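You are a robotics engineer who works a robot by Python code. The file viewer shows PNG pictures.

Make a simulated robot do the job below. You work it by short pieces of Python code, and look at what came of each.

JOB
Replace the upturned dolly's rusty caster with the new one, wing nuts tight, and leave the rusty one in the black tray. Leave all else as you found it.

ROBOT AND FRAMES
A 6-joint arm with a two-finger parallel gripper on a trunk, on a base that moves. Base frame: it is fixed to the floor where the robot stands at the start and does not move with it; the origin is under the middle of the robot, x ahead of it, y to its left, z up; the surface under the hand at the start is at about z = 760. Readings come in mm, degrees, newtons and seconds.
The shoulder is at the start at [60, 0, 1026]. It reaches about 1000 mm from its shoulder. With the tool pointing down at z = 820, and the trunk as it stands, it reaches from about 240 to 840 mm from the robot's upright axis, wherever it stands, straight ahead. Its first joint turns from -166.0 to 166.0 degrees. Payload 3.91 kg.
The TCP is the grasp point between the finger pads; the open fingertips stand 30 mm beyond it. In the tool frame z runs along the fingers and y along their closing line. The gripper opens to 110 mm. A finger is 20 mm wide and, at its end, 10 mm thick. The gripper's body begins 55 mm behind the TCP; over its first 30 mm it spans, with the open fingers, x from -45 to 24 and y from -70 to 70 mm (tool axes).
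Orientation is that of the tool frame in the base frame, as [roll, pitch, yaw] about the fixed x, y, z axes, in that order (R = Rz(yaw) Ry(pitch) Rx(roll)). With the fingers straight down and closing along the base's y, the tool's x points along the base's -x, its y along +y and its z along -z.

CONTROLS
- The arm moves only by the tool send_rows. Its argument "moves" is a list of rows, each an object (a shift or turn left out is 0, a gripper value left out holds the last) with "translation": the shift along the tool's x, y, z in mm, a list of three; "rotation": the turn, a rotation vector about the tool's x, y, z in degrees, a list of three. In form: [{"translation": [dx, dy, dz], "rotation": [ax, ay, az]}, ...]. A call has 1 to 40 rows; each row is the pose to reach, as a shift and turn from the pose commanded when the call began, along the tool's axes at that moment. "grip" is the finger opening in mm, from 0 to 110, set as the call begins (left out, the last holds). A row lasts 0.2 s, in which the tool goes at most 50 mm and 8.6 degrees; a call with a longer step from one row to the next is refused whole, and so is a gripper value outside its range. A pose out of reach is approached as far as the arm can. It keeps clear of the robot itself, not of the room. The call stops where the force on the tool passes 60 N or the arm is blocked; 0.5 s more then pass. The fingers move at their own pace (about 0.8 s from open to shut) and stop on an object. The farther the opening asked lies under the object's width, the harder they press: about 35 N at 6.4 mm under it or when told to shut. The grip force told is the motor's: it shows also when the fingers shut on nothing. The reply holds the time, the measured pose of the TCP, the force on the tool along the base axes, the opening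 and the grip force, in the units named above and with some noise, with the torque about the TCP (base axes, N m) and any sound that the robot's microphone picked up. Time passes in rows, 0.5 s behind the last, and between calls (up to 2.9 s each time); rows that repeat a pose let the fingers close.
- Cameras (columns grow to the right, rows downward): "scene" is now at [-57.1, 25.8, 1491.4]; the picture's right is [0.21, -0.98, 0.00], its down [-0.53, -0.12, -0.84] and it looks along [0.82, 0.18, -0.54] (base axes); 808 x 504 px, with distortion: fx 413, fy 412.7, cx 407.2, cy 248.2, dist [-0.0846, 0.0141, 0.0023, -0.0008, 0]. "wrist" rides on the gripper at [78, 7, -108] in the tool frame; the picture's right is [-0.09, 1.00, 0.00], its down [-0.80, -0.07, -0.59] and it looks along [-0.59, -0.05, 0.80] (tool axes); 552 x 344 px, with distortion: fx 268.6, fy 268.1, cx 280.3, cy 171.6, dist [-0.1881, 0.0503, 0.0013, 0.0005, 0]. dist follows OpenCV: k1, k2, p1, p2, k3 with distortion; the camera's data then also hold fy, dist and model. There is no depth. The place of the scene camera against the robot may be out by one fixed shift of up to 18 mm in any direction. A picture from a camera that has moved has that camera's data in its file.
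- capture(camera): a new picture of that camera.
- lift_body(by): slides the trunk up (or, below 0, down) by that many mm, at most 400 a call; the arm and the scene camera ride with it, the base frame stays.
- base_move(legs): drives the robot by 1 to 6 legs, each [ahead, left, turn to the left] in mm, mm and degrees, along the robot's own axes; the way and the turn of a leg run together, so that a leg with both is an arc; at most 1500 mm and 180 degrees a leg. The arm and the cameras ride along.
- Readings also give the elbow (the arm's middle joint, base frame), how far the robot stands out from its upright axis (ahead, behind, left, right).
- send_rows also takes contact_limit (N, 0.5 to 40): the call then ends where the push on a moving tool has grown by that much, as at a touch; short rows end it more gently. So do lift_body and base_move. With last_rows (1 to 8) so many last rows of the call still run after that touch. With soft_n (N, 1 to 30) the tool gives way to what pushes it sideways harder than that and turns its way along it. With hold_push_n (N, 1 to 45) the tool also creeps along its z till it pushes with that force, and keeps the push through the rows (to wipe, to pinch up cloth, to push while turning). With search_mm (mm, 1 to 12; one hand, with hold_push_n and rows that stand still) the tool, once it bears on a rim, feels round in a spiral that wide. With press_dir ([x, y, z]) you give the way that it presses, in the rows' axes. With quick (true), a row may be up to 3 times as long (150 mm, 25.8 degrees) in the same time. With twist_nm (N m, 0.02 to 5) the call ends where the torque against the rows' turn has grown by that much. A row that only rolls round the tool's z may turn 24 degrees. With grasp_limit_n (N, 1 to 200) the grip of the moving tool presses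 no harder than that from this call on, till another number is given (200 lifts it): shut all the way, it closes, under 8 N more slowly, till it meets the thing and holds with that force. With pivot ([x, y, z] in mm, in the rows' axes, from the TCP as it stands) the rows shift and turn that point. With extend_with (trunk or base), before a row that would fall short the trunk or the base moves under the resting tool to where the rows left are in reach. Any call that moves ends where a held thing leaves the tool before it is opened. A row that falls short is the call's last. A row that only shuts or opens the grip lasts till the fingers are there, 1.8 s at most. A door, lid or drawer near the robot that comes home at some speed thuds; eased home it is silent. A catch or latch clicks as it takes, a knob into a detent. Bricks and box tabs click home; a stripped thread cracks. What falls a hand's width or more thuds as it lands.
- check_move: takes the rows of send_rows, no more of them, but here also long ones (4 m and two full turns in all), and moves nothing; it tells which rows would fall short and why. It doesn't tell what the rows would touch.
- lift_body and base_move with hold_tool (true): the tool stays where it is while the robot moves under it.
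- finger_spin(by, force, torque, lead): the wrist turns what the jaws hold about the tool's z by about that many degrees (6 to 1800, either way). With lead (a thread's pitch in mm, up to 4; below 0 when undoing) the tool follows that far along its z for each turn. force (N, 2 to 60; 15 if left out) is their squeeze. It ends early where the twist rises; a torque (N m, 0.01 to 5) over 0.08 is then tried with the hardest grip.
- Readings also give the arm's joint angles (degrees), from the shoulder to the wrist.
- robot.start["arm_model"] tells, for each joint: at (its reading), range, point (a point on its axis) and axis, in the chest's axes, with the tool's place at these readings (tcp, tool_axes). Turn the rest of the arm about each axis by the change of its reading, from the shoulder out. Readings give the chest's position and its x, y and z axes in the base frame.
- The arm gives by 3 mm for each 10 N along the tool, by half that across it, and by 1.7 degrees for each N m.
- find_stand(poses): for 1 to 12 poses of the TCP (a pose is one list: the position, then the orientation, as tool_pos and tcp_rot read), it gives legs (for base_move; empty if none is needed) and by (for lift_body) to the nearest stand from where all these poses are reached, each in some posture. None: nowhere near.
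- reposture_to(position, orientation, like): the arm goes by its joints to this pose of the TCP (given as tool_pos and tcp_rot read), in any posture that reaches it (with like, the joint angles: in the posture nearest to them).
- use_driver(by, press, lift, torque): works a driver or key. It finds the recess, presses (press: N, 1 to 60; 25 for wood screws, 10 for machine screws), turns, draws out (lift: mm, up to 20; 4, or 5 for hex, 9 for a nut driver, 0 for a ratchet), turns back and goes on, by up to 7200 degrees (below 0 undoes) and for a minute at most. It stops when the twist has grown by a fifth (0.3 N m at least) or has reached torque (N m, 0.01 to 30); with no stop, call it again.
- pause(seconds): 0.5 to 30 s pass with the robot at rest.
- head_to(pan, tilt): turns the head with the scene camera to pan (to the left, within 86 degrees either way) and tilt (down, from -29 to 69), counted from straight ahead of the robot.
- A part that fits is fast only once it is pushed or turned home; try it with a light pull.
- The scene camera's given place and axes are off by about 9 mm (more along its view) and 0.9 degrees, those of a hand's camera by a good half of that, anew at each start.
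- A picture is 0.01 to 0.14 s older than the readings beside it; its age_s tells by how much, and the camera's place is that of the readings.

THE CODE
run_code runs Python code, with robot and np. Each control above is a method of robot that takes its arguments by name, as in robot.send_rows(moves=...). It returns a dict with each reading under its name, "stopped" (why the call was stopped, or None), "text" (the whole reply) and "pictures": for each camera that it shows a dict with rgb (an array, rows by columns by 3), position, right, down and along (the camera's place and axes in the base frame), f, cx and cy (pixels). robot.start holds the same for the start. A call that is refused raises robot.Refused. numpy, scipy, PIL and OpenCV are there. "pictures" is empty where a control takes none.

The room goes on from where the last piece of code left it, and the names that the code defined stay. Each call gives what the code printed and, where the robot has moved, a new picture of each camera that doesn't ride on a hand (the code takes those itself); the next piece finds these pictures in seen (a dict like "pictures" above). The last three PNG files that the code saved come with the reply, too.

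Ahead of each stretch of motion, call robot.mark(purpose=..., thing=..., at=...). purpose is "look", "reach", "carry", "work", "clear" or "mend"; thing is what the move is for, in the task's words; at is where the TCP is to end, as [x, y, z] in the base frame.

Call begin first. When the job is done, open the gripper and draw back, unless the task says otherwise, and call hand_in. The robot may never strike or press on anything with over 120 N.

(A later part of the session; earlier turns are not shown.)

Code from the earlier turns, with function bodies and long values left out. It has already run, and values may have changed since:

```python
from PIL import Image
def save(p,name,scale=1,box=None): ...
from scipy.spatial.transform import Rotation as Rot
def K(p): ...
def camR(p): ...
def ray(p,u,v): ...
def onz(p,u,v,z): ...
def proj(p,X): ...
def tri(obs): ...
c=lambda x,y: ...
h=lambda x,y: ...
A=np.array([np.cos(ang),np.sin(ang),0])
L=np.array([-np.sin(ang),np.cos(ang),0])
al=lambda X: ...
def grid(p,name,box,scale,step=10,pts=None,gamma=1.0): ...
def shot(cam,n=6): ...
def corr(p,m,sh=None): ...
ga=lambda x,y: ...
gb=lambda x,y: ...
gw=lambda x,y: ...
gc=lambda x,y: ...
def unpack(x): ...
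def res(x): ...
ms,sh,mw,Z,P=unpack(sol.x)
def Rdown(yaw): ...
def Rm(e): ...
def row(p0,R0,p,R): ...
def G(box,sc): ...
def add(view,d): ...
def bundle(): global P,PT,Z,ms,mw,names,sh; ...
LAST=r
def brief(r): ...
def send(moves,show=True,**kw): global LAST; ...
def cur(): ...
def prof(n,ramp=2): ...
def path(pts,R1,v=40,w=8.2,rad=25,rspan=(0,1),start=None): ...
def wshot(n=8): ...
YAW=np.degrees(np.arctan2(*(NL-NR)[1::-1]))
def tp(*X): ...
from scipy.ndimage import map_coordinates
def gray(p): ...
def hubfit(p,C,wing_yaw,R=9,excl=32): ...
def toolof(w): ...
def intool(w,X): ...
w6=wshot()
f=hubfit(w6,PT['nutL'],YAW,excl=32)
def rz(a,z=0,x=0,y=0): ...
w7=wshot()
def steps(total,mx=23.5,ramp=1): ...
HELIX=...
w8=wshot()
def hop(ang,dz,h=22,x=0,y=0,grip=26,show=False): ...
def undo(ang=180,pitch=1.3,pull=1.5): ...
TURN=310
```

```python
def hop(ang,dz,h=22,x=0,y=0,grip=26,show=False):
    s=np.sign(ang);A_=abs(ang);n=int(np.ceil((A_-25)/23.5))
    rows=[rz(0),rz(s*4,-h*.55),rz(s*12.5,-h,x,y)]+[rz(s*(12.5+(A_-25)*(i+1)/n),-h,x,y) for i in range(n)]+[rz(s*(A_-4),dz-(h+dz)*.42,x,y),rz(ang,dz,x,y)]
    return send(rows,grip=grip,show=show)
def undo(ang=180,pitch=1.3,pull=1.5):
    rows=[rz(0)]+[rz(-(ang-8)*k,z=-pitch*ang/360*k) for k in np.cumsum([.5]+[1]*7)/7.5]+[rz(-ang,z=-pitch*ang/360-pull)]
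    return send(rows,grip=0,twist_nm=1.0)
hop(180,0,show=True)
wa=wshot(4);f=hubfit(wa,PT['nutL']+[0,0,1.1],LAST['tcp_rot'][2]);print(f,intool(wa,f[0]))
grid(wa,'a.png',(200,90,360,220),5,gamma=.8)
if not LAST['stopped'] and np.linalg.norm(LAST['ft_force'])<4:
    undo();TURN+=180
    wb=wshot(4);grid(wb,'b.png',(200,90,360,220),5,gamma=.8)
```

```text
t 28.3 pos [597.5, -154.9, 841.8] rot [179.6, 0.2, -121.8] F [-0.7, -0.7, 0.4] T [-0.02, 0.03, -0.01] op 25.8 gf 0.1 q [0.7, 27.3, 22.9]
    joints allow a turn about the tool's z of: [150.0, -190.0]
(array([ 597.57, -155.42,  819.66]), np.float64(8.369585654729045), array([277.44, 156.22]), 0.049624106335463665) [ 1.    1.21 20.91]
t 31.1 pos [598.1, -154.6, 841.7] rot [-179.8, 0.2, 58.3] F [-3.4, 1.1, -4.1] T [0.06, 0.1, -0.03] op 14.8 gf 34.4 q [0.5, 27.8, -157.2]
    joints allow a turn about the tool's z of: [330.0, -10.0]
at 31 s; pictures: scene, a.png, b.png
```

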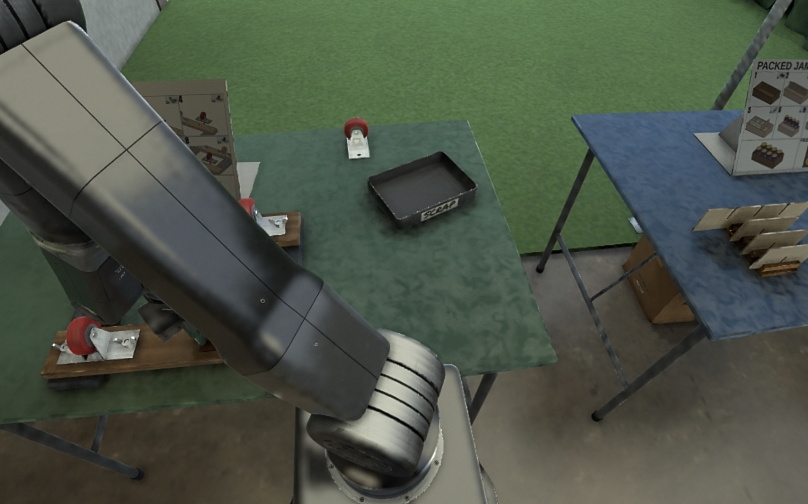

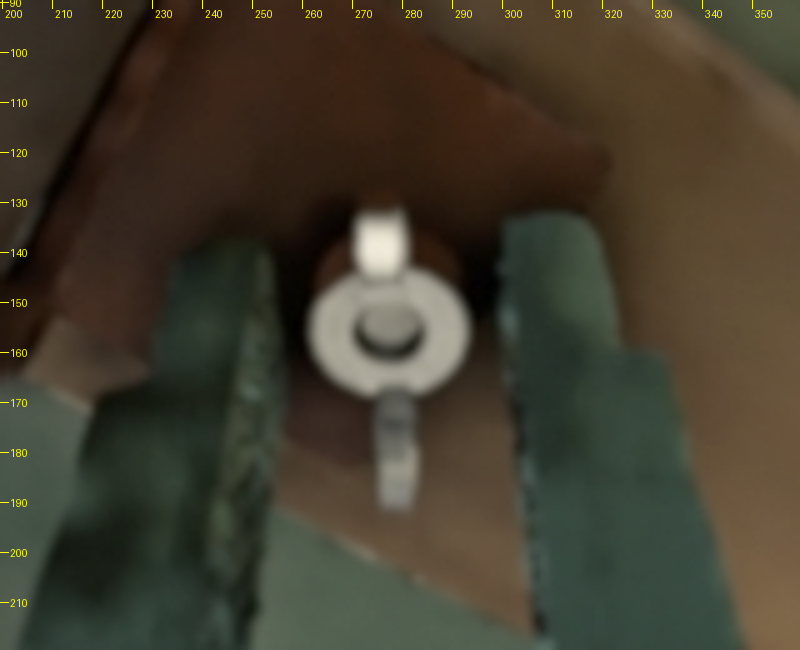

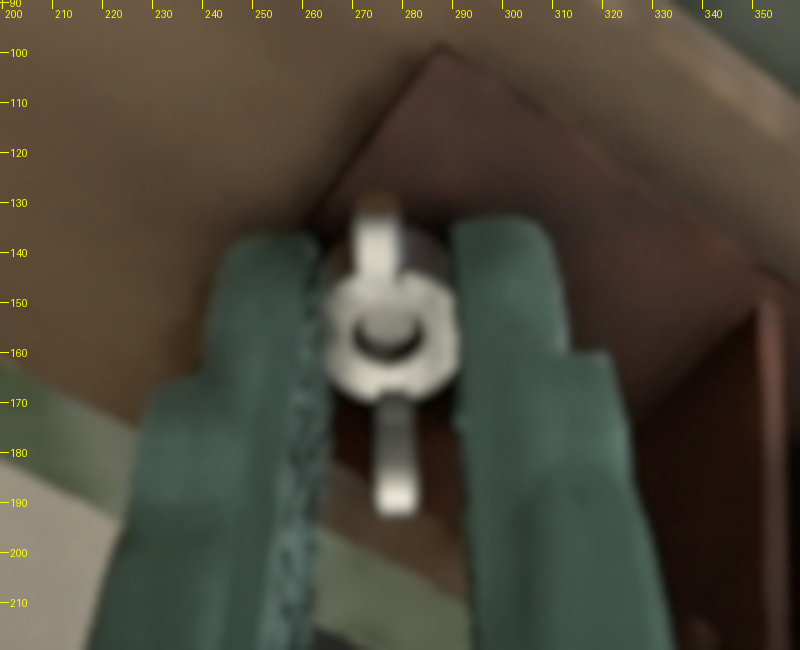

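```python
def wingang(p,C):
    # direction of the wings (base yaw) from the bright wing tops
    q=corr(p,mw);g=gray(p);y0=np.degrees(np.arctan2(*toolof(p)[1][1::-1,0]));aa=np.arange(-30,30.1,1);sc=[]
    for a in aa:
        e=np.array([np.cos(np.radians(y0+a)),np.sin(np.radians(y0+a)),0])
        uv=proj(q,[C+[0,0,9.3]+s*r_*e for s in(-1,1) for r_ in(13,14.5,16)]);sc.append(map_coordinates(g,[uv[:,1],uv[:,0]],order=1).mean())
    sc=np.array(sc);w=np.clip(sc-(sc.max()+sc.min())/2,0,None);return float(w@aa/w.sum())
def sheet(ps,name,box=(235,115,320,205),sc=3,cols=5):
    ims=[Image.fromarray((255*(p['rgb']/255.)**.8).astype(np.uint8)).crop(box).resize(((box[2]-box[0])*sc,(box[3]-box[1])*sc),Image.BICUBIC) for p in ps]
    W,H=ims[0].size;cols=min(cols,len(ims));S=Image.new('RGB',(W*cols,H*(-(-len(ims)//cols))))
    for i,m in enumerate(ims):S.paste(m,(i%cols*W,i//cols*H))
    S.save(name)
def undo_loop(N,n):
    global TURN
    pics=[]
    for i in range(n):
        hop(180,1.5)
        wa=wshot(3);f=hubfit(wa,N+[0,0,TURN/360*1.3],LAST['tcp_rot'][2]);wg=wingang(wa,f[0]);print('  hub px',f[2],'R',round(f[1],2),'wing',round(wg,1));pics.append(wa)
        if LAST['stopped'] or np.linalg.norm(LAST['ft_force'])>4 or np.linalg.norm(f[2]-[277.3,156.5])>4 or abs(wg)>15: print('CHECK');break
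        undo();TURN+=180
        pics.append(wshot(3))
        if LAST['stopped'] or LAST['ft_force'][2]>-2.0: print('free?');break
    print(TURN);sheet(pics,'a.png',cols=6);return pics
pics=undo_loop(PT['nutL'],6)
```

```text
hub px [278.94 158.08] R 8.38 wing -1.2
t 37.6 pos [597.7, -153.9, 843.1] rot [-179.9, 0.0, 58.3] F [2.9, 1.6, -3.0] T [0.15, -0.04, -0.04] op 14.5 gf 35.5 q [0.0, 27.6, -156.6]
    joints allow a turn about the tool's z of: [330.0, -10.0]
  hub px [277.06 158.08] R 8.45 wing -0.6
t 44.0 pos [598.0, -155.4, 843.2] rot [180.0, 0.1, 58.0] F [-0.6, 1.3, -4.5] T [0.02, -0.02, -0.02] op 14.9 gf 34.7 q [0.3, 28.0, -156.7]
    joints allow a turn about the tool's z of: [330.0, -10.0]
  hub px [277.74 158.87] R 8.41 wing -0.9
t 50.4 pos [598.2, -154.6, 845.0] rot [-179.9, 0.1, 58.1] F [-0.7, 1.9, -5.2] T [-0.03, -0.01, -0.09] op 14.8 gf 35.3 q [0.4, 27.9, -156.9]
    joints allow a turn about the tool's z of: [330.0, -10.0]
  hub px [277.17 160.02] R 8.39 wing -0.5
t 56.9 pos [598.4, -154.0, 845.0] rot [-180.0, 0.0, 58.4] F [2.0, 3.1, -4.2] T [0.05, -0.01, -0.04] op 14.7 gf 34.6 q [0.2, 28.0, -156.9]
    joints allow a turn about the tool's z of: [330.0, -10.0]
  hub px [279.36 158.13] R 8.37 wing 0.0
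t 63.2 pos [597.8, -155.1, 845.2] rot [179.9, -0.1, 58.1] F [2.8, 0.1, -4.7] T [-0.01, -0.05, -0.04] op 15.0 gf 35.3 q [-0.3, 28.0, -156.1]
    joints allow a turn about the tool's z of: [330.0, -10.0]
  hub px [276.75 156.67] R 8.36 wing -0.1
t 69.7 pos [597.7, -155.5, 846.9] rot [-179.7, 0.1, 58.6] F [-1.6, -2.7, -0.9] T [-0.12, 0.01, -0.01] op 14.8 gf 35.1 q [0.7, 28.5, -157.7]
    joints allow a turn about the tool's z of: [330.0, -10.0]
free?
1570
at 70 s; pictures: scene, a.png
```

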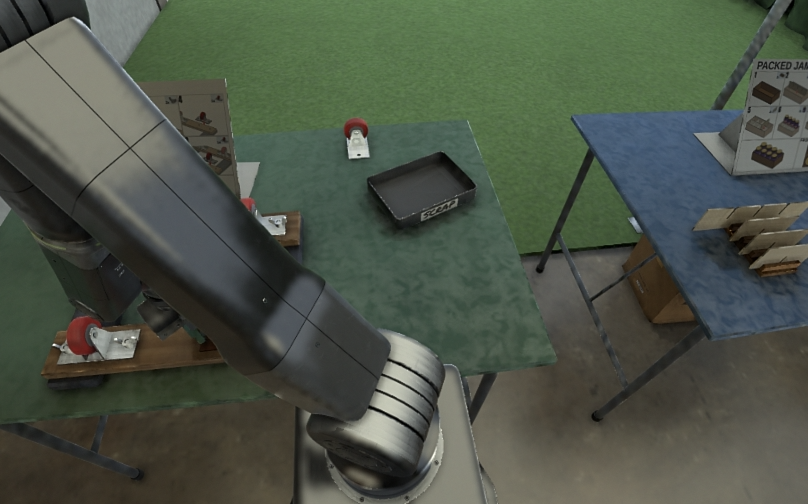

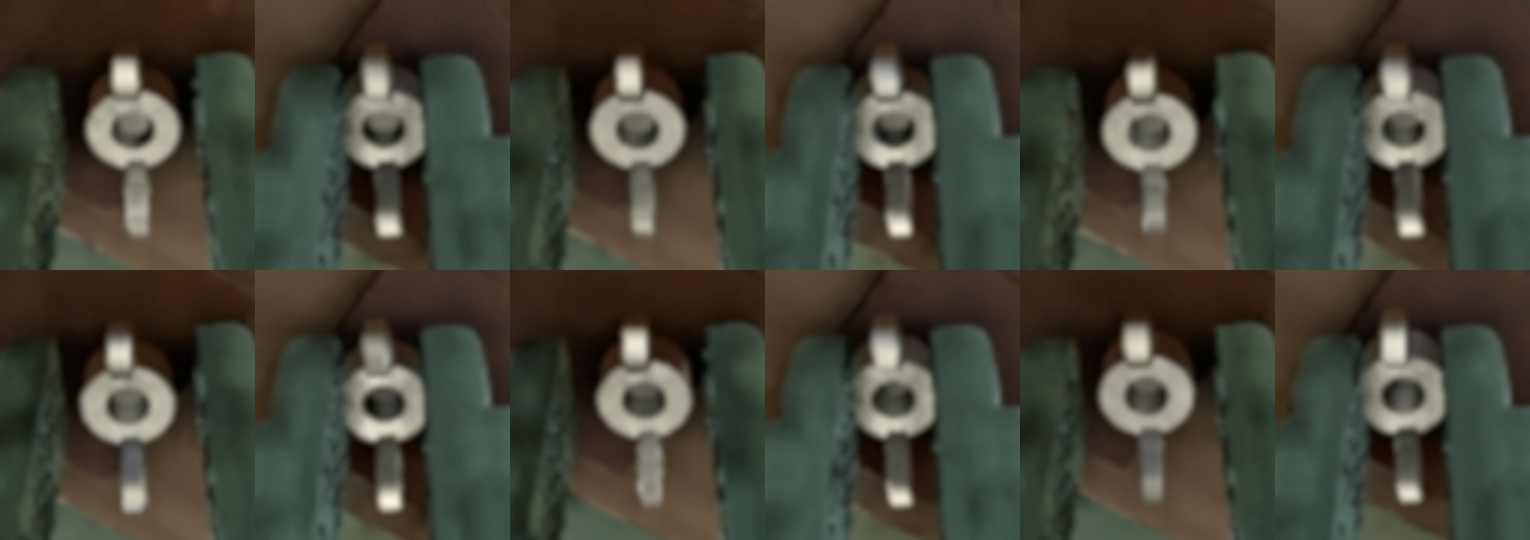

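```python
robot.mark(purpose='carry',thing='left wing nut',at=[570,-70,838])
send([rz(0,z) for z in(-2,-5,-10,-15,-20)],contact_limit=6)
wa=wshot();print(toolof(wa)[0]);grid(wa,'a.png',(200,70,360,220),6,gamma=.8)
```

```text
t 71.2 pos [597.3, -154.2, 868.5] rot [-179.7, -0.1, 58.4] F [0.6, -1.1, 0.3] T [-0.01, -0.01, 0.01] op 14.8 gf 34.9 q [0.5, 31.9, -157.1]
    joints allow a turn about the tool's z of: [330.0, -10.0]
[ 597.67 -155.05  868.54]
at 71 s; pictures: scene, a.png
```

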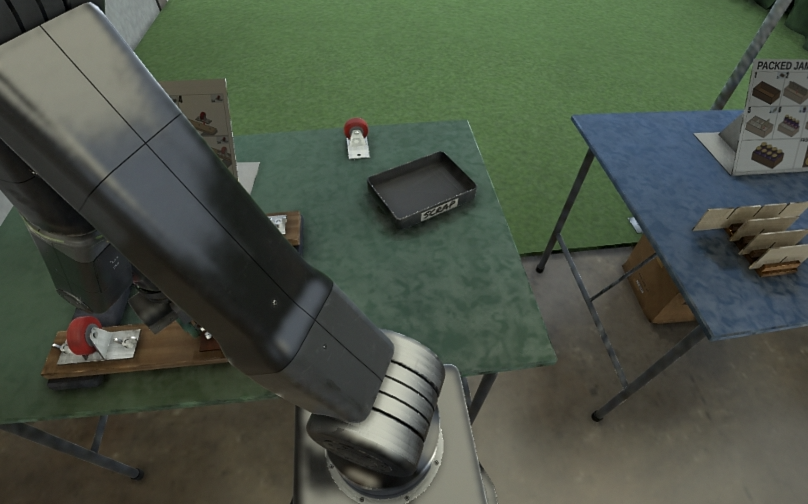

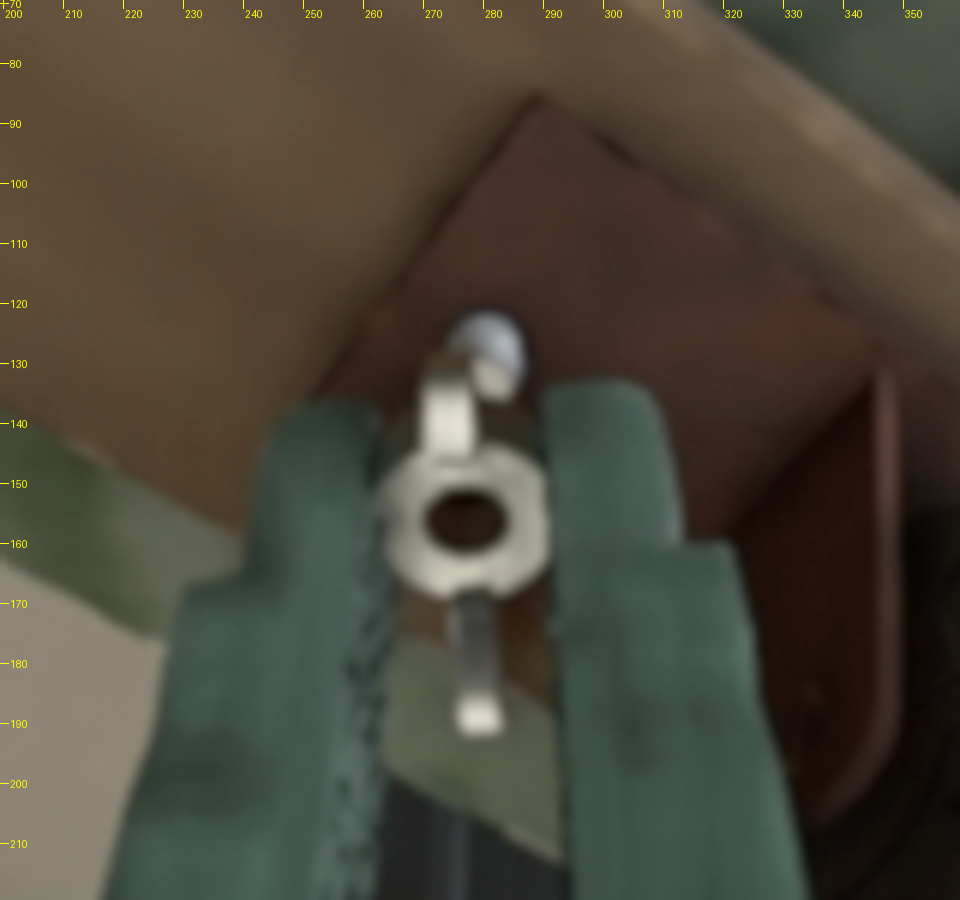

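```python
W=lambda a,l,z:a*A+l*L+np.array([0,0,z])
PK1=W(515,-238,0);PK2=W(533,-283,0)
Y1=58.3
st=(np.array([597.7,-155.0,868.3]),Rdown(Y1))
send(path([PK1+[0,0,866],PK1+[0,0,842]],Rdown(Y1),v=30,start=st))
send([rz(0,z) for z in(1.5,3,4,5,6,7)],contact_limit=2)
wa=wshot();grid(wa,'a.png',(200,70,360,220),5,gamma=.8)
```

```text
t 72.9 pos [562.4, -74.5, 840.3] rot [-179.7, -0.1, 58.3] F [-0.4, 0.3, -0.3] T [0.02, -0.02, -0.02] op 14.8 gf 35.0 q [0.5, 34.7, -150.8]
    joints allow a turn about the tool's z of: [320.0, -20.0]
t 74.8 pos [563.0, -74.3, 835.9] rot [-179.7, -0.1, 58.5] F [-0.5, 0.3, 0.1] T [-0.02, 0.03, 0.0] op 14.8 gf 35.0 q [0.5, 33.9, -151.0]
    joints allow a turn about the tool's z of: [320.0, -20.0]
    stopped in row 6: the force on the tool changed by as much as was asked; the commanded pose now lies on the row's line, as far along as the tool got
at 75 s; pictures: scene, a.png
```

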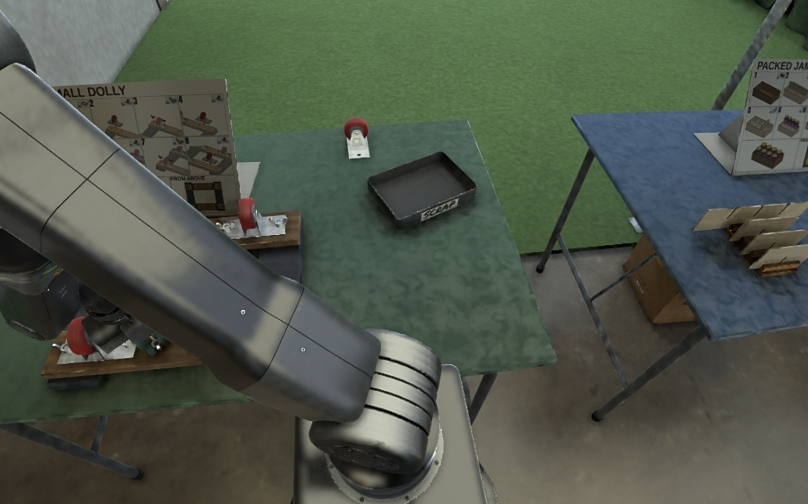

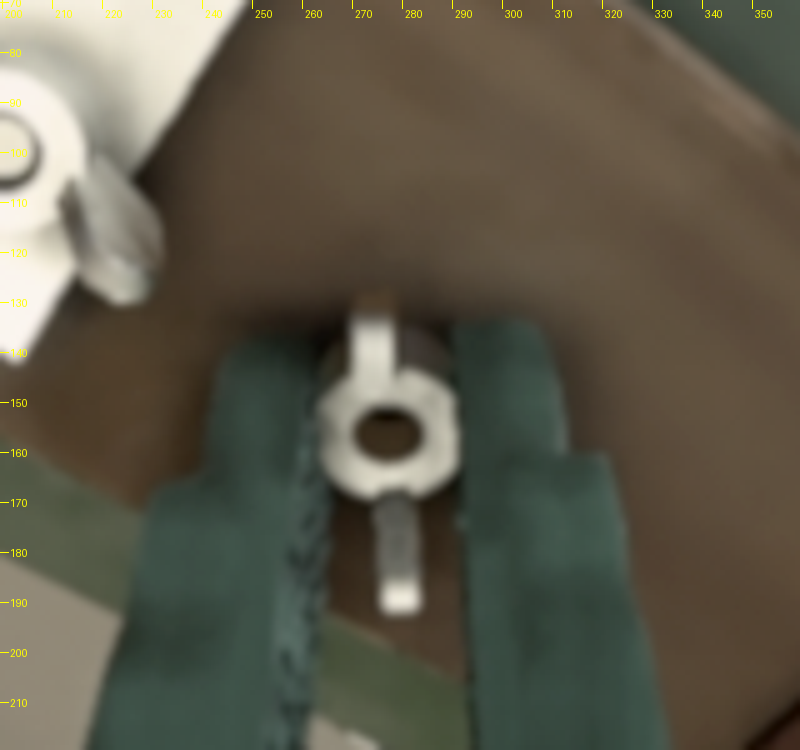

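```python
def path2(pts,dyaw,v=40,w=8.2,rad=25,rspan=(0,1),start=None,R1=None):
    """dyaw: change of base yaw (may pass 180); ends straight down (or at R1)"""
    p0,R0=cur() if start is None else start
    y0=np.degrees(np.arctan2(R0[1,0],R0[0,0]))
    if R1 is None:R1=Rdown(y0+dyaw)
    Rz=lambda a:Rot.from_euler('z',a,degrees=True).as_matrix()
    rest=Rot.from_matrix(R1@(Rz(dyaw)@R0).T).as_rotvec()
    P=[p0]+[np.array(p,float) for p in pts];D=[P[0]]
    for i in range(1,len(P)-1):
        a,b=P[i-1]-P[i],P[i+1]-P[i];la,lb=np.linalg.norm(a),np.linalg.norm(b)
        pa,pb=P[i]+a/la*min(rad,la/2),P[i]+b/lb*min(rad,lb/2)
        D+=[(1-t)**2*pa+2*t*(1-t)*P[i]+t*t*pb for t in np.linspace(0,1,12)]
    D=np.array(D+[P[-1]]);s=np.r_[0,np.cumsum(np.linalg.norm(np.diff(D,axis=0),axis=1)+1e-9)]
    u=np.linspace(0,1,400);X=np.array([np.interp(u*s[-1],s,D[:,k]) for k in range(3)]).T
    f=np.clip((u-rspan[0])/(rspan[1]-rspan[0]),0,1);tot=np.hypot(dyaw,np.degrees(np.linalg.norm(rest)))
    T=np.r_[0,np.cumsum(np.maximum(s[-1]/399/v,np.diff(f)*tot/w))]
    n=1
    while np.diff(np.r_[0,prof(n)]).max()*T[-1]>1:n+=1
    out=[]
    for t in prof(n)*T[-1]:
        p=np.array([np.interp(t,T,X[:,k]) for k in range(3)]);ff=np.interp(t,T,f)
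        out.append(row(p0,R0,p,Rot.from_rotvec(rest*ff).as_matrix()@Rz(dyaw*ff)@R0))
    return out
def est(w):
    p,R=toolof(w);p2,R2=w['tool'];return (p+p2)/2,Rot.from_matrix([R,R2]).mean().as_matrix()
PARK1=est(wa);print(PARK1[0])
NR=PT['nutR'].copy();NL=PT['nutL'].copy()
up=lambda p,z:np.array([p[0],p[1],z],float)
rows=[rz(0)]+path2([up(PARK1[0],905),up((NL*.7+NR*.3),945),up(NR,945),up(NR,866)],-310.2,v=28,w=22,rad=25,rspan=(.09,.93),start=PARK1)
print(len(rows),robot.check_move(moves=rows)['text'])
robot.mark(purpose='reach',thing='right wing nut of the rusty caster',at=[float(NR[0]),float(NR[1]),840])
send(rows,grip=26,quick=True)
wa=wshot();f=hubfit(wa,NR,YAW);print(f,est(wa)[0],intool(wa,f[0]),wingang(wa,f[0]))
save(wa,'w.png',2)
```

```text
[563.32 -74.54 835.75]
20 would fall short: row 12, 13, 14, 15, 16, 17, 18, 19, 20 (row 12: joint 6 at its end (1 is at the shoulder); short by 10.0 mm and 162.0 degrees; another posture of the arm reaches the last pose; with extend_with the robot looks for a place from which the rows are in reach)
t 79.6 pos [631.5, -260.7, 867.1] rot [-179.8, 0.3, 108.1] F [0.8, 0.0, 0.2] T [0.0, -0.01, -0.03] op 25.9 gf 0.0 q [-0.3, 24.0, 143.7]
    joints allow a turn about the tool's z of: [30.0, -310.0]
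(array([ 633.05, -259.89,  818.52]), np.float64(8.516054880307607), array([280.16, 134.59]), 0.07207226931404824) [ 631.   -260.37  867.23] [-0.33  2.46 48.85] 0.01310567270345895
at 80 s; pictures: scene, w.png
```

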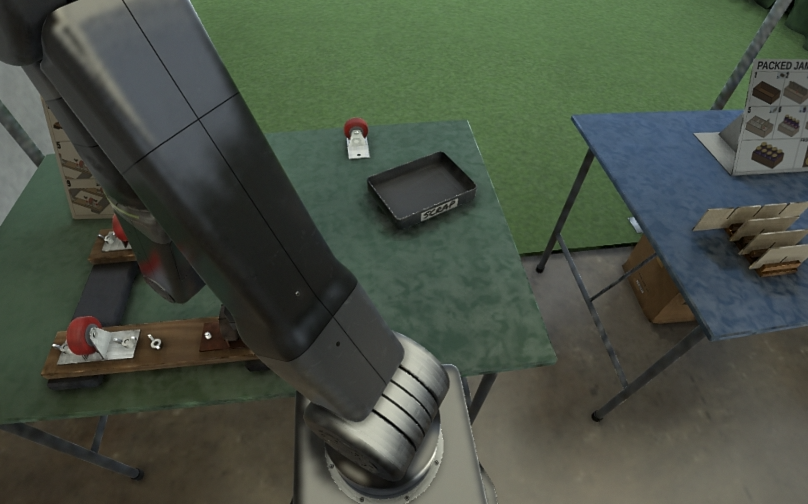

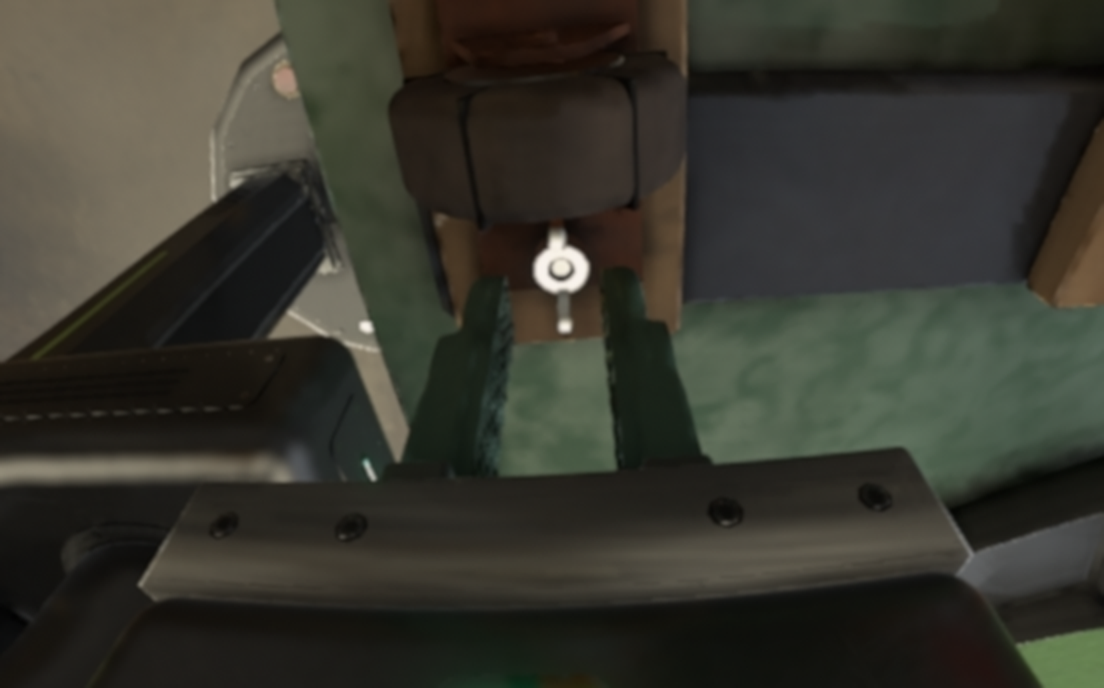

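```python
OFF=np.array([0.2,1.2,0])
d=intool(wa,f[0])-OFF
send([{'translation':[float(d[0]*min(1,2*k)),float(d[1]*min(1,2*k)),float((d[2]-21.5)*k)]} for k in (.18,.36,.54,.72,.88,1)],contact_limit=6)
wa=wshot();f=hubfit(wa,NR,YAW);d=intool(wa,f[0])-OFF;print(f,est(wa)[0],d)
pics=[wa]
if not LAST['stopped'] and np.hypot(d[0],d[1])<2:
    robot.mark(purpose='work',thing='right wing nut of the rusty caster',at=[float(NR[0]),float(NR[1]),846])
    x,y=d[0]*.6,d[1]*.6
    rows=[rz(0,0,x,y)]*4+[rz(-a,-a/360*1.3,x,y) for a in (4,10,18,30)]+[rz(-a,-a/360*1.3,x,y) for a in 30+270*steps(270)]
    send(rows,grip=0,twist_nm=2.0);TURN=300
    pics.append(wshot())
sheet(pics,'a.png',sc=6)
```

```text
t 81.3 pos [632.2, -259.6, 839.9] rot [180.0, 0.4, 108.2] F [-0.6, 0.2, -0.1] T [0.0, 0.02, -0.02] op 25.9 gf 0.0 q [-0.4, 18.0, 143.6]
    joints allow a turn about the tool's z of: [30.0, -310.0]
(array([ 634.23, -261.61,  818.52]), np.float64(8.560598639816384), array([278. , 158.3]), 0.07922187006502132) [ 632.35 -260.06  840.45] [-1.64  0.09 22.49]
t 86.1 pos [632.0, -262.2, 840.6] rot [-179.9, 0.1, 48.2] F [-4.9, 0.7, 1.1] T [0.03, 0.02, -0.03] op 14.9 gf 35.2 q [0.6, 18.1, -157.7]
    joints allow a turn about the tool's z of: [330.0, -10.0]
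at 86 s; pictures: scene, a.png
```

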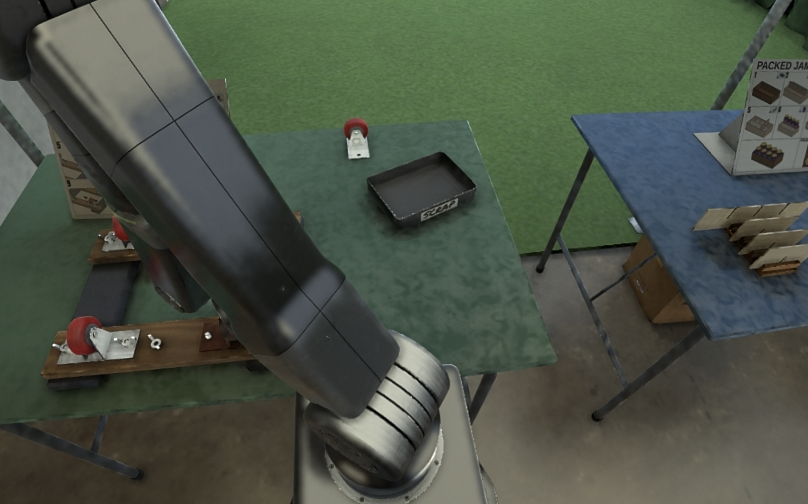

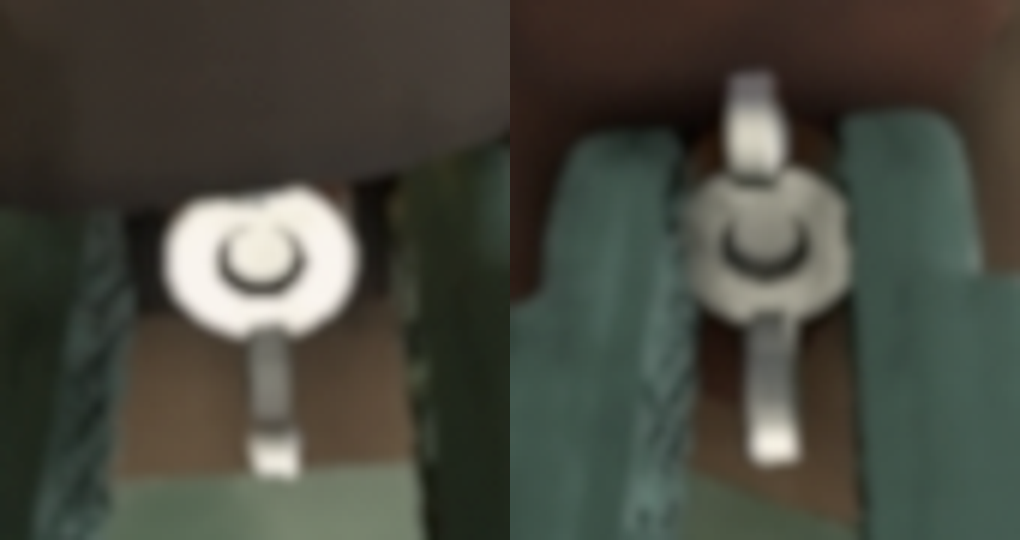

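```python
def undo_loop(N,n,dz0=1.5):
    global TURN
    pics=[]
    for i in range(n):
        hop(180,dz0 if i==0 else 1.5)
        wa=wshot(3);f=hubfit(wa,N+[0,0,TURN/360*1.3],LAST['tcp_rot'][2]);wg=wingang(wa,f[0]);print('  hub px',f[2],f[0],'R',round(f[1],2),'wing',round(wg,1));pics.append(wa)
        if LAST['stopped'] or np.linalg.norm(LAST['ft_force'])>4 or np.linalg.norm(f[2]-[277.3,157])>5 or abs(wg)>15: print('CHECK');break
        undo();TURN+=180
        pics.append(wshot(3))
        if LAST['stopped'] or LAST['ft_force'][2]>-2.0 or np.linalg.norm(LAST['ft_force'][:2])>10: print('free?');break
    print(TURN);sheet(pics,'a.png',cols=6);return pics
pics=undo_loop(NR,7,0)
```

```text
hub px [279.13 159.74] [ 632.28 -259.96  819.6 ] R 8.44 wing -1.7
t 92.2 pos [632.8, -258.6, 842.8] rot [179.8, -0.3, 48.0] F [4.8, 2.8, -3.0] T [0.06, -0.19, -0.07] op 15.0 gf 35.1 q [-0.4, 17.8, -156.5]
    joints allow a turn about the tool's z of: [330.0, -10.0]
  hub px [277.53 158.59] [ 634.25 -259.66  820.25] R 8.39 wing -1.0
t 99.0 pos [633.6, -259.7, 841.2] rot [179.7, -0.2, 48.2] F [4.5, 1.2, -2.1] T [0.1, -0.04, -0.04] op 14.9 gf 34.8 q [-1.0, 18.0, -155.9]
    joints allow a turn about the tool's z of: [330.0, -10.0]
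  hub px [277.65 158.29] [ 634.15 -260.63  820.9 ] R 8.44 wing -0.7
t 105.4 pos [633.0, -259.7, 843.4] rot [179.7, -0.2, 48.2] F [5.6, -0.3, 1.3] T [0.08, -0.1, -0.05] op 14.9 gf 35.1 q [-1.1, 18.3, -155.8]
    joints allow a turn about the tool's z of: [330.0, -10.0]
free?
840
at 105 s; pictures: scene, a.png
```

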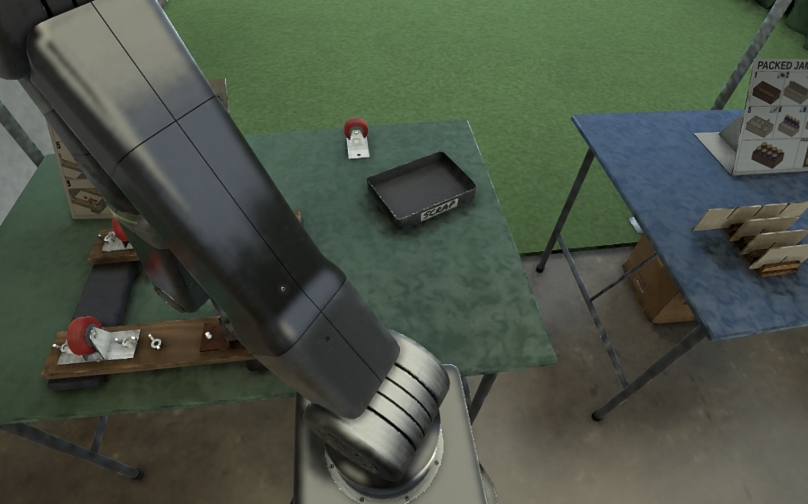

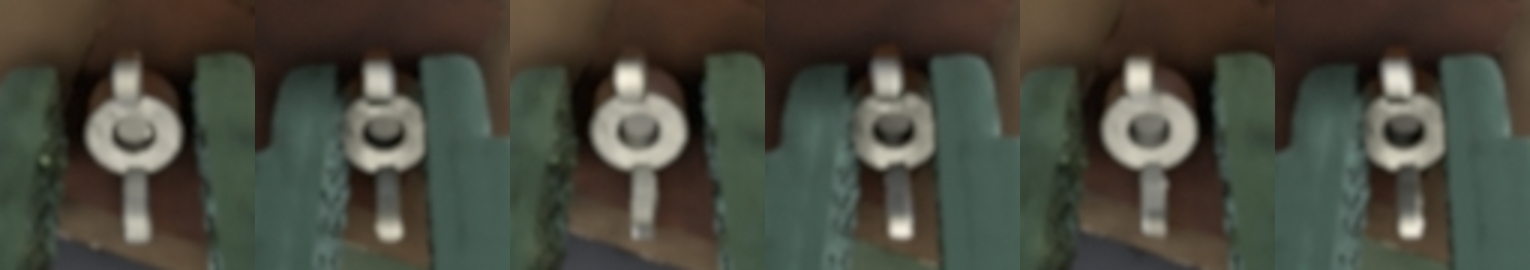

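```python
pics=[]
for i in range(4):
    dxy=cur()[1].T@np.array([.6,.1,0]) if i==0 else np.zeros(3)
    hop(180,1.5,x=dxy[0],y=dxy[1])
    wa=wshot(3);f=hubfit(wa,NR+[0,0,TURN/360*1.3],LAST['tcp_rot'][2]);wg=wingang(wa,f[0]);print('  hub px',f[2],f[0],'R',round(f[1],2),'wing',round(wg,1));pics.append(wa)
    if LAST['stopped'] or np.linalg.norm(LAST['ft_force'])>4 or np.linalg.norm(f[2]-[277.3,157])>5 or abs(wg)>15: print('CHECK');break
    undo();TURN+=180;pics.append(wshot(3))
    if LAST['stopped'] or abs(LAST['ft_force'][2])<1.2 or np.linalg.norm(LAST['ft_force'][:2])>10: print('free?');break
print(TURN);sheet(pics,'a.png',cols=6)
```

```text
hub px [278.94 157.4 ] [ 634.32 -260.64  821.55] R 8.41 wing -0.0
t 112.2 pos [632.7, -260.3, 843.6] rot [180.0, -0.1, 48.0] F [-0.9, 1.1, -2.3] T [0.06, 0.02, -0.01] op 14.9 gf 35.2 q [-0.3, 18.3, -156.6]
    joints allow a turn about the tool's z of: [330.0, -10.0]
  hub px [278.26 156.85] [ 634.27 -259.69  822.2 ] R 8.45 wing 0.1
t 118.2 pos [634.6, -259.6, 844.8] rot [179.8, -0.3, 48.3] F [4.1, 0.8, -2.8] T [-0.03, -0.03, 0.0] op 14.8 gf 35.0 q [-0.9, 18.2, -156.1]
    joints allow a turn about the tool's z of: [330.0, -10.0]
  hub px [277.45 157.84] [ 633.94 -259.28  822.85] R 8.45 wing 0.1
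t 124.6 pos [634.5, -260.4, 844.9] rot [179.5, -0.2, 48.4] F [3.5, 1.4, -4.8] T [0.01, -0.01, -0.03] op 15.1 gf 35.0 q [-1.3, 18.5, -155.8]
    joints allow a turn about the tool's z of: [330.0, -10.0]
  hub px [276.47 159.4 ] [ 633.31 -259.28  823.5 ] R 8.41 wing 0.0
t 130.8 pos [634.3, -261.1, 845.0] rot [179.7, 0.0, 48.1] F [1.7, 1.2, 0.2] T [0.02, -0.02, 0.01] op 15.0 gf 35.0 q [-0.7, 19.1, -156.3]
    joints allow a turn about the tool's z of: [330.0, -10.0]
free?
1560
at 131 s; pictures: scene, a.png
```

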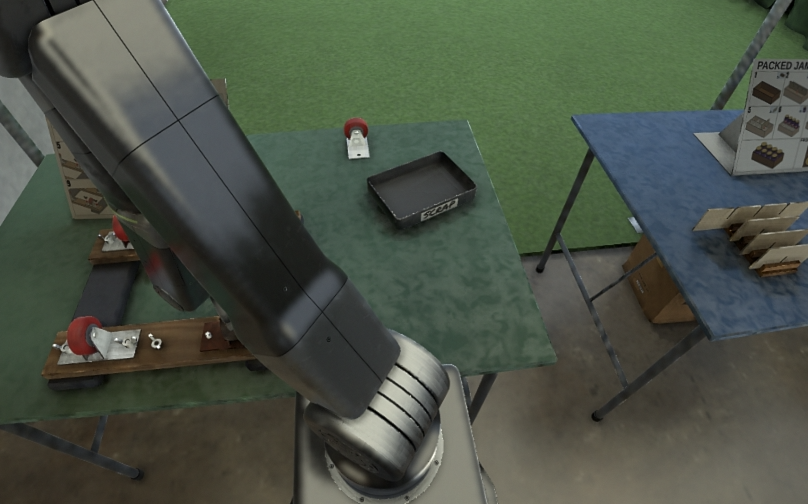

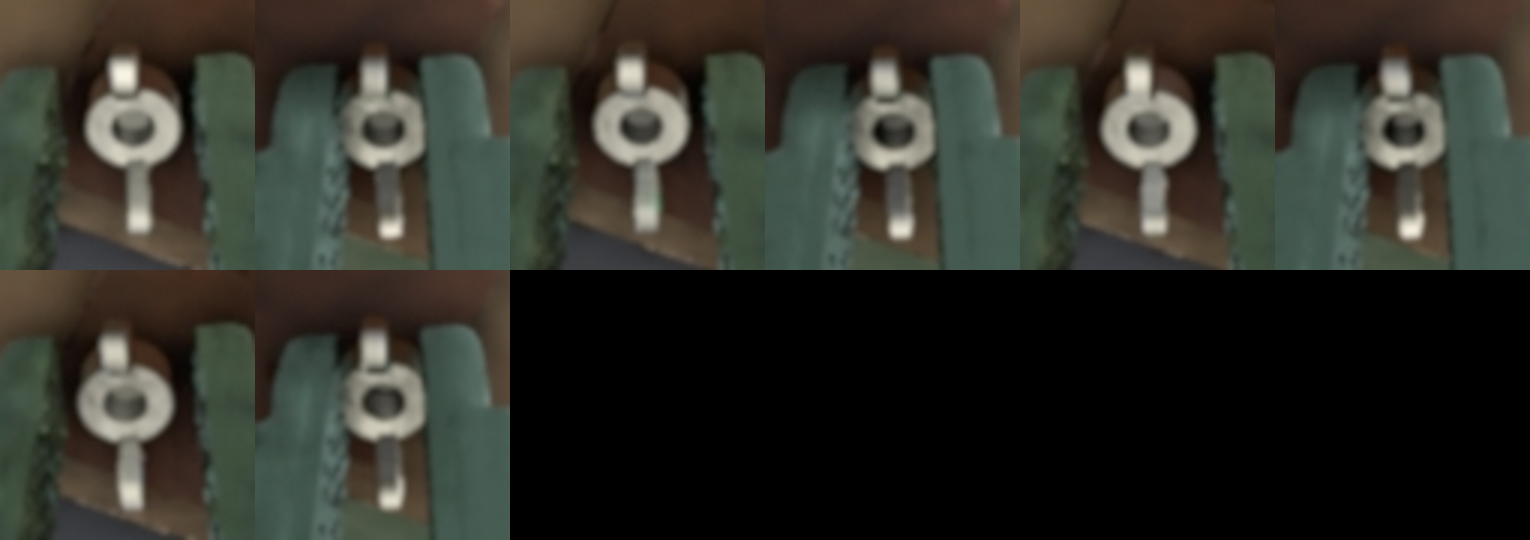

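```python
robot.mark(purpose='carry',thing='right wing nut',at=[float(PK2[0]),float(PK2[1]),836])
send([rz(0,z) for z in(-2,-5,-10,-15,-20)],contact_limit=6)
wa=wshot();st=est(wa);print(st[0]);pics=[wa];wRoff=wa
if not LAST['stopped']:
    send(path2([up(st[0],940),up(PK2,940),up(PK2,843)],5,v=30,start=st))
    send([rz(0,z) for z in(2,4,5,6,7,8,9,10,11)],contact_limit=2)
    wa=wshot();pics.append(wa);PARK2=est(wa);print(PARK2[0])
sheet(pics,'a.png',box=(170,60,380,230),sc=4)
```

```text
t 132.3 pos [633.3, -260.1, 867.0] rot [179.7, 0.1, 48.0] F [0.3, 0.7, -0.9] T [-0.02, -0.01, 0.0] op 15.0 gf 34.7 q [-0.5, 23.8, -156.5]
    joints allow a turn about the tool's z of: [330.0, -10.0]
[ 633.33 -259.91  866.53]
t 135.3 pos [593.0, -113.9, 844.5] rot [179.8, 0.1, 53.0] F [0.5, -0.5, -0.6] T [0.03, 0.01, -0.01] op 15.0 gf 35.0 q [0.0, 32.0, -149.9]
    joints allow a turn about the tool's z of: [320.0, -20.0]
t 137.4 pos [593.2, -112.1, 835.8] rot [179.8, 0.1, 53.0] F [-0.1, -0.1, 0.5] T [0.01, 0.0, 0.02] op 15.0 gf 34.9 q [0.0, 31.1, -149.8]
    joints allow a turn about the tool's z of: [320.0, -20.0]
    stopped in row 8: the force on the tool changed by as much as was asked; the commanded pose now lies on the row's line, as far along as the tool got
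[ 593.22 -112.09  835.43]
at 137 s; pictures: scene, a.png
```

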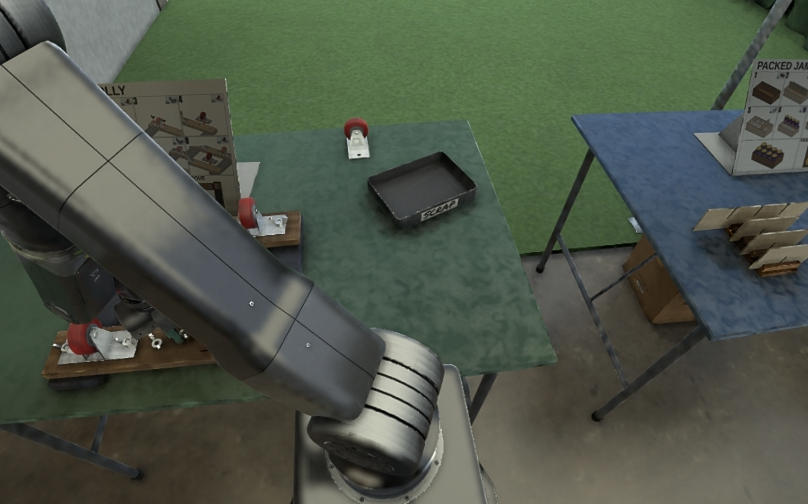

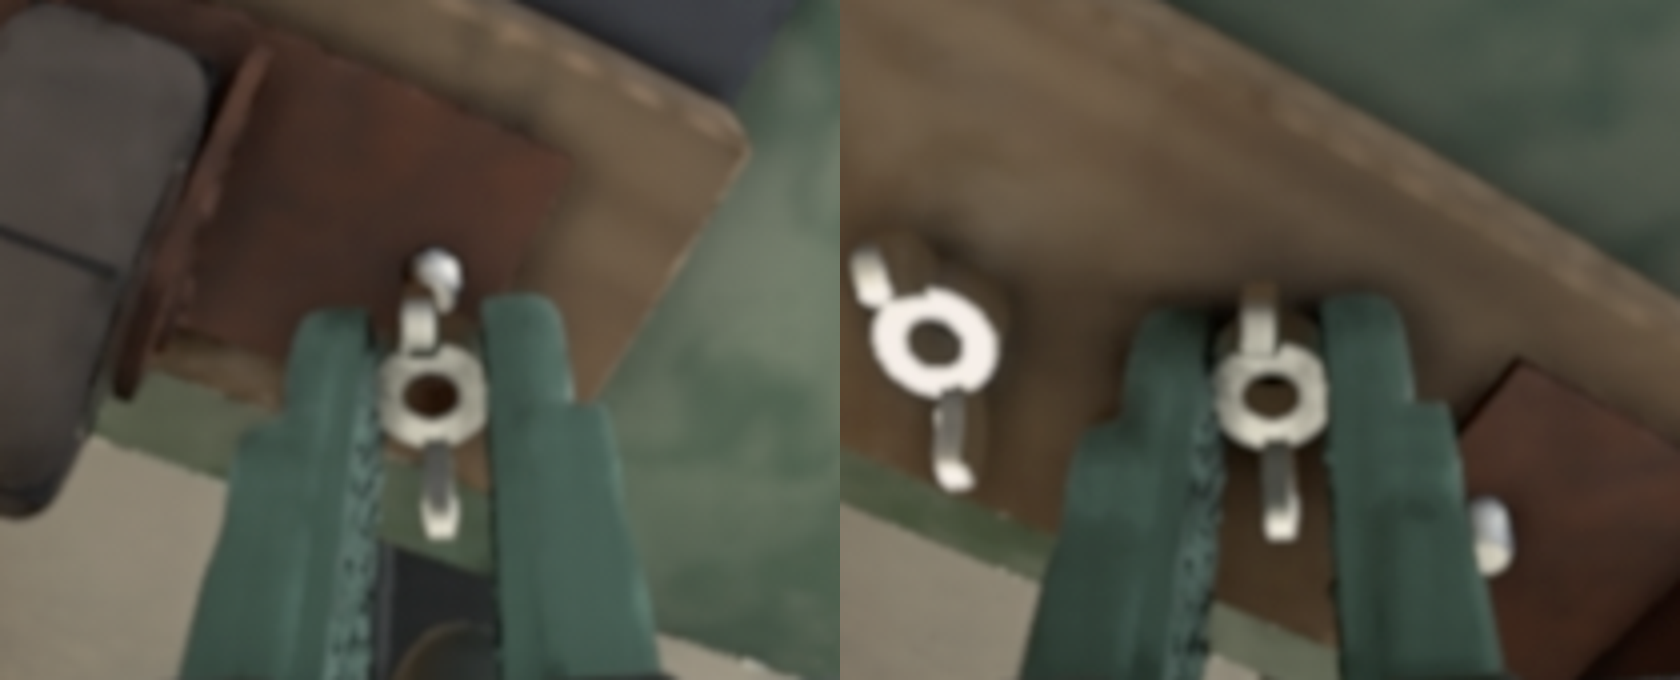

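```python
SL=np.array([598.0,-155.0,0]);SR=np.array([633.6,-260.0,0]);CC=(SL+SR)/2;BY=np.degrees(np.arctan2(*(SL-SR)[1::-1]))-90;print(CC,BY)
robot.mark(purpose='clear',thing='right wing nut',at=[593,-112,890])
send([rz(0),rz(0,-10),rz(0,-30),rz(0,-52)],grip=26,show=False)
robot.mark(purpose='reach',thing='rusty caster',at=[float(CC[0]),float(CC[1]),862])
p,R=cur()
send(path2([up(p,938),up(CC,938),up(CC,915)],BY-53,v=30,rad=22,rspan=(0,.8)),grip=60)
wa=wshot();wRus=wa;q=corr(wa,mw)
grid(wa,'a.png',(130,40,430,240),4,gamma=.7,pts=proj(q,[up(SL,817),up(SR,817),up(CC,881)]));print(est(wa)[0])
```

```text
[ 615.8 -207.5    0. ] 18.729105973516326
t 141.1 pos [614.5, -206.2, 912.7] rot [-180.0, 0.0, 18.7] F [-0.7, 0.2, 0.2] T [0.01, 0.04, -0.01] op 59.8 gf 0.0 q [0.0, 36.9, -121.3]
    joints allow a turn about the tool's z of: [290.0, -50.0]
[ 614.58 -205.98  913.35]
at 141 s; pictures: scene, a.png
```

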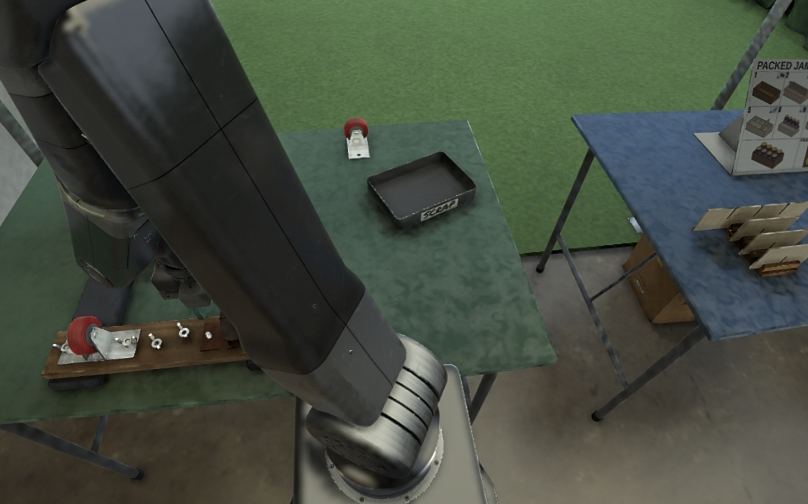

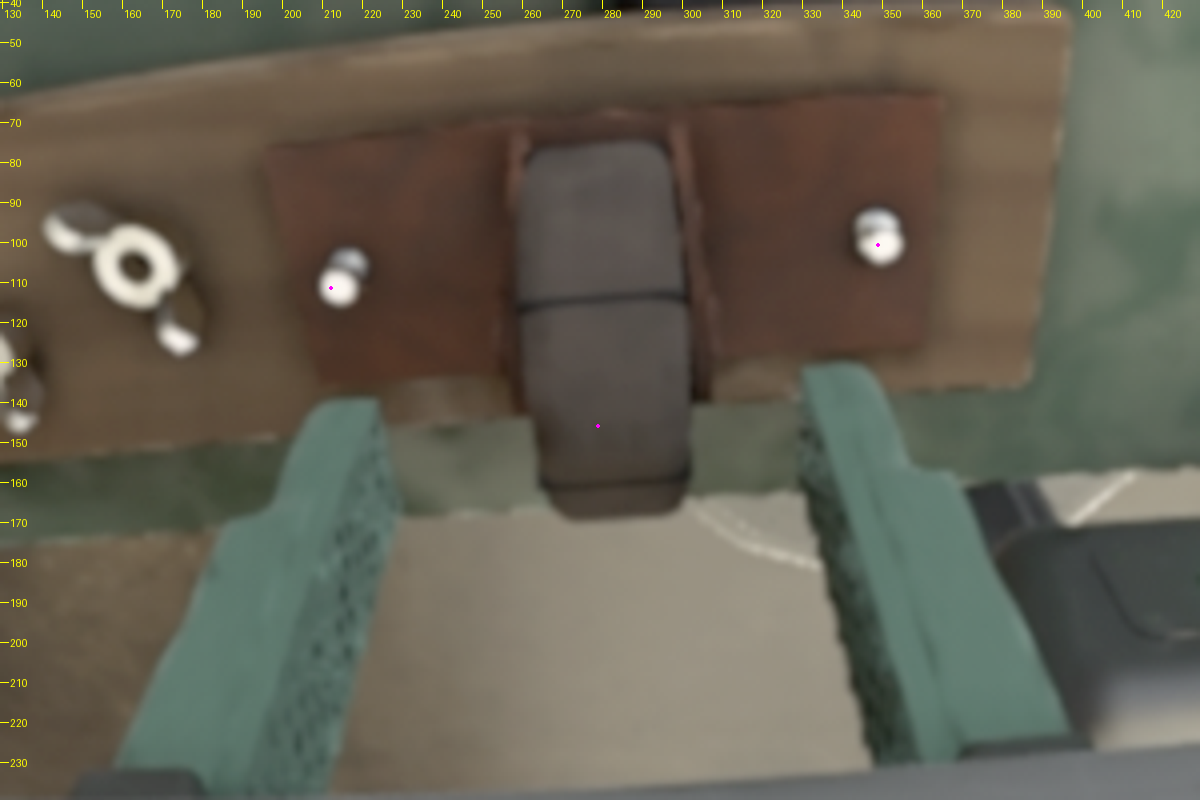

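```python
g=G((130,40),4)
print(onz(q,*g(338,287),817),onz(q,*g(881,245),817))
send(path2([up(CC,858)],0,v=22,start=est(wa),R1=Rdown(BY)),show=False)
wb=wshot(4);wRus2=wb
send([rz(0)]*2,grip=0)
wc=wshot();wRus3=wc;print(est(wc)[0]);GRUS=est(wc)
robot.mark(purpose='carry',thing='rusty caster',at=[1069,-454,818])
send([rz(0,z) for z in(-3,-8,-13,-18,-23,-28)],contact_limit=14)
wd=wshot();wRus4=wd
sheet([wb,wc,wd],'a.png',box=(150,70,410,240),sc=3,cols=2)
```

```text
[ 598.5  -156.33  817.  ] [ 633.84 -260.63  817.  ]
t 143.5 pos [615.3, -207.3, 857.8] rot [179.9, 0.1, 18.7] F [1.1, -2.2, 0.9] T [0.12, 0.07, -0.02] op 33.9 gf 35.1 q [0.1, 26.0, -121.4]
    mean force: [0.5, -0.8, 0.64]
    joints allow a turn about the tool's z of: [290.0, -50.0]
[ 614.73 -207.12  858.06]
t 145.1 pos [615.7, -206.8, 887.7] rot [179.8, 0.1, 18.7] F [0.1, -0.6, -2.7] T [-0.02, -0.02, -0.01] op 33.9 gf 36.0 q [-0.1, 31.8, -121.4]
    joints allow a turn about the tool's z of: [290.0, -50.0]
at 145 s; pictures: scene, a.png
```

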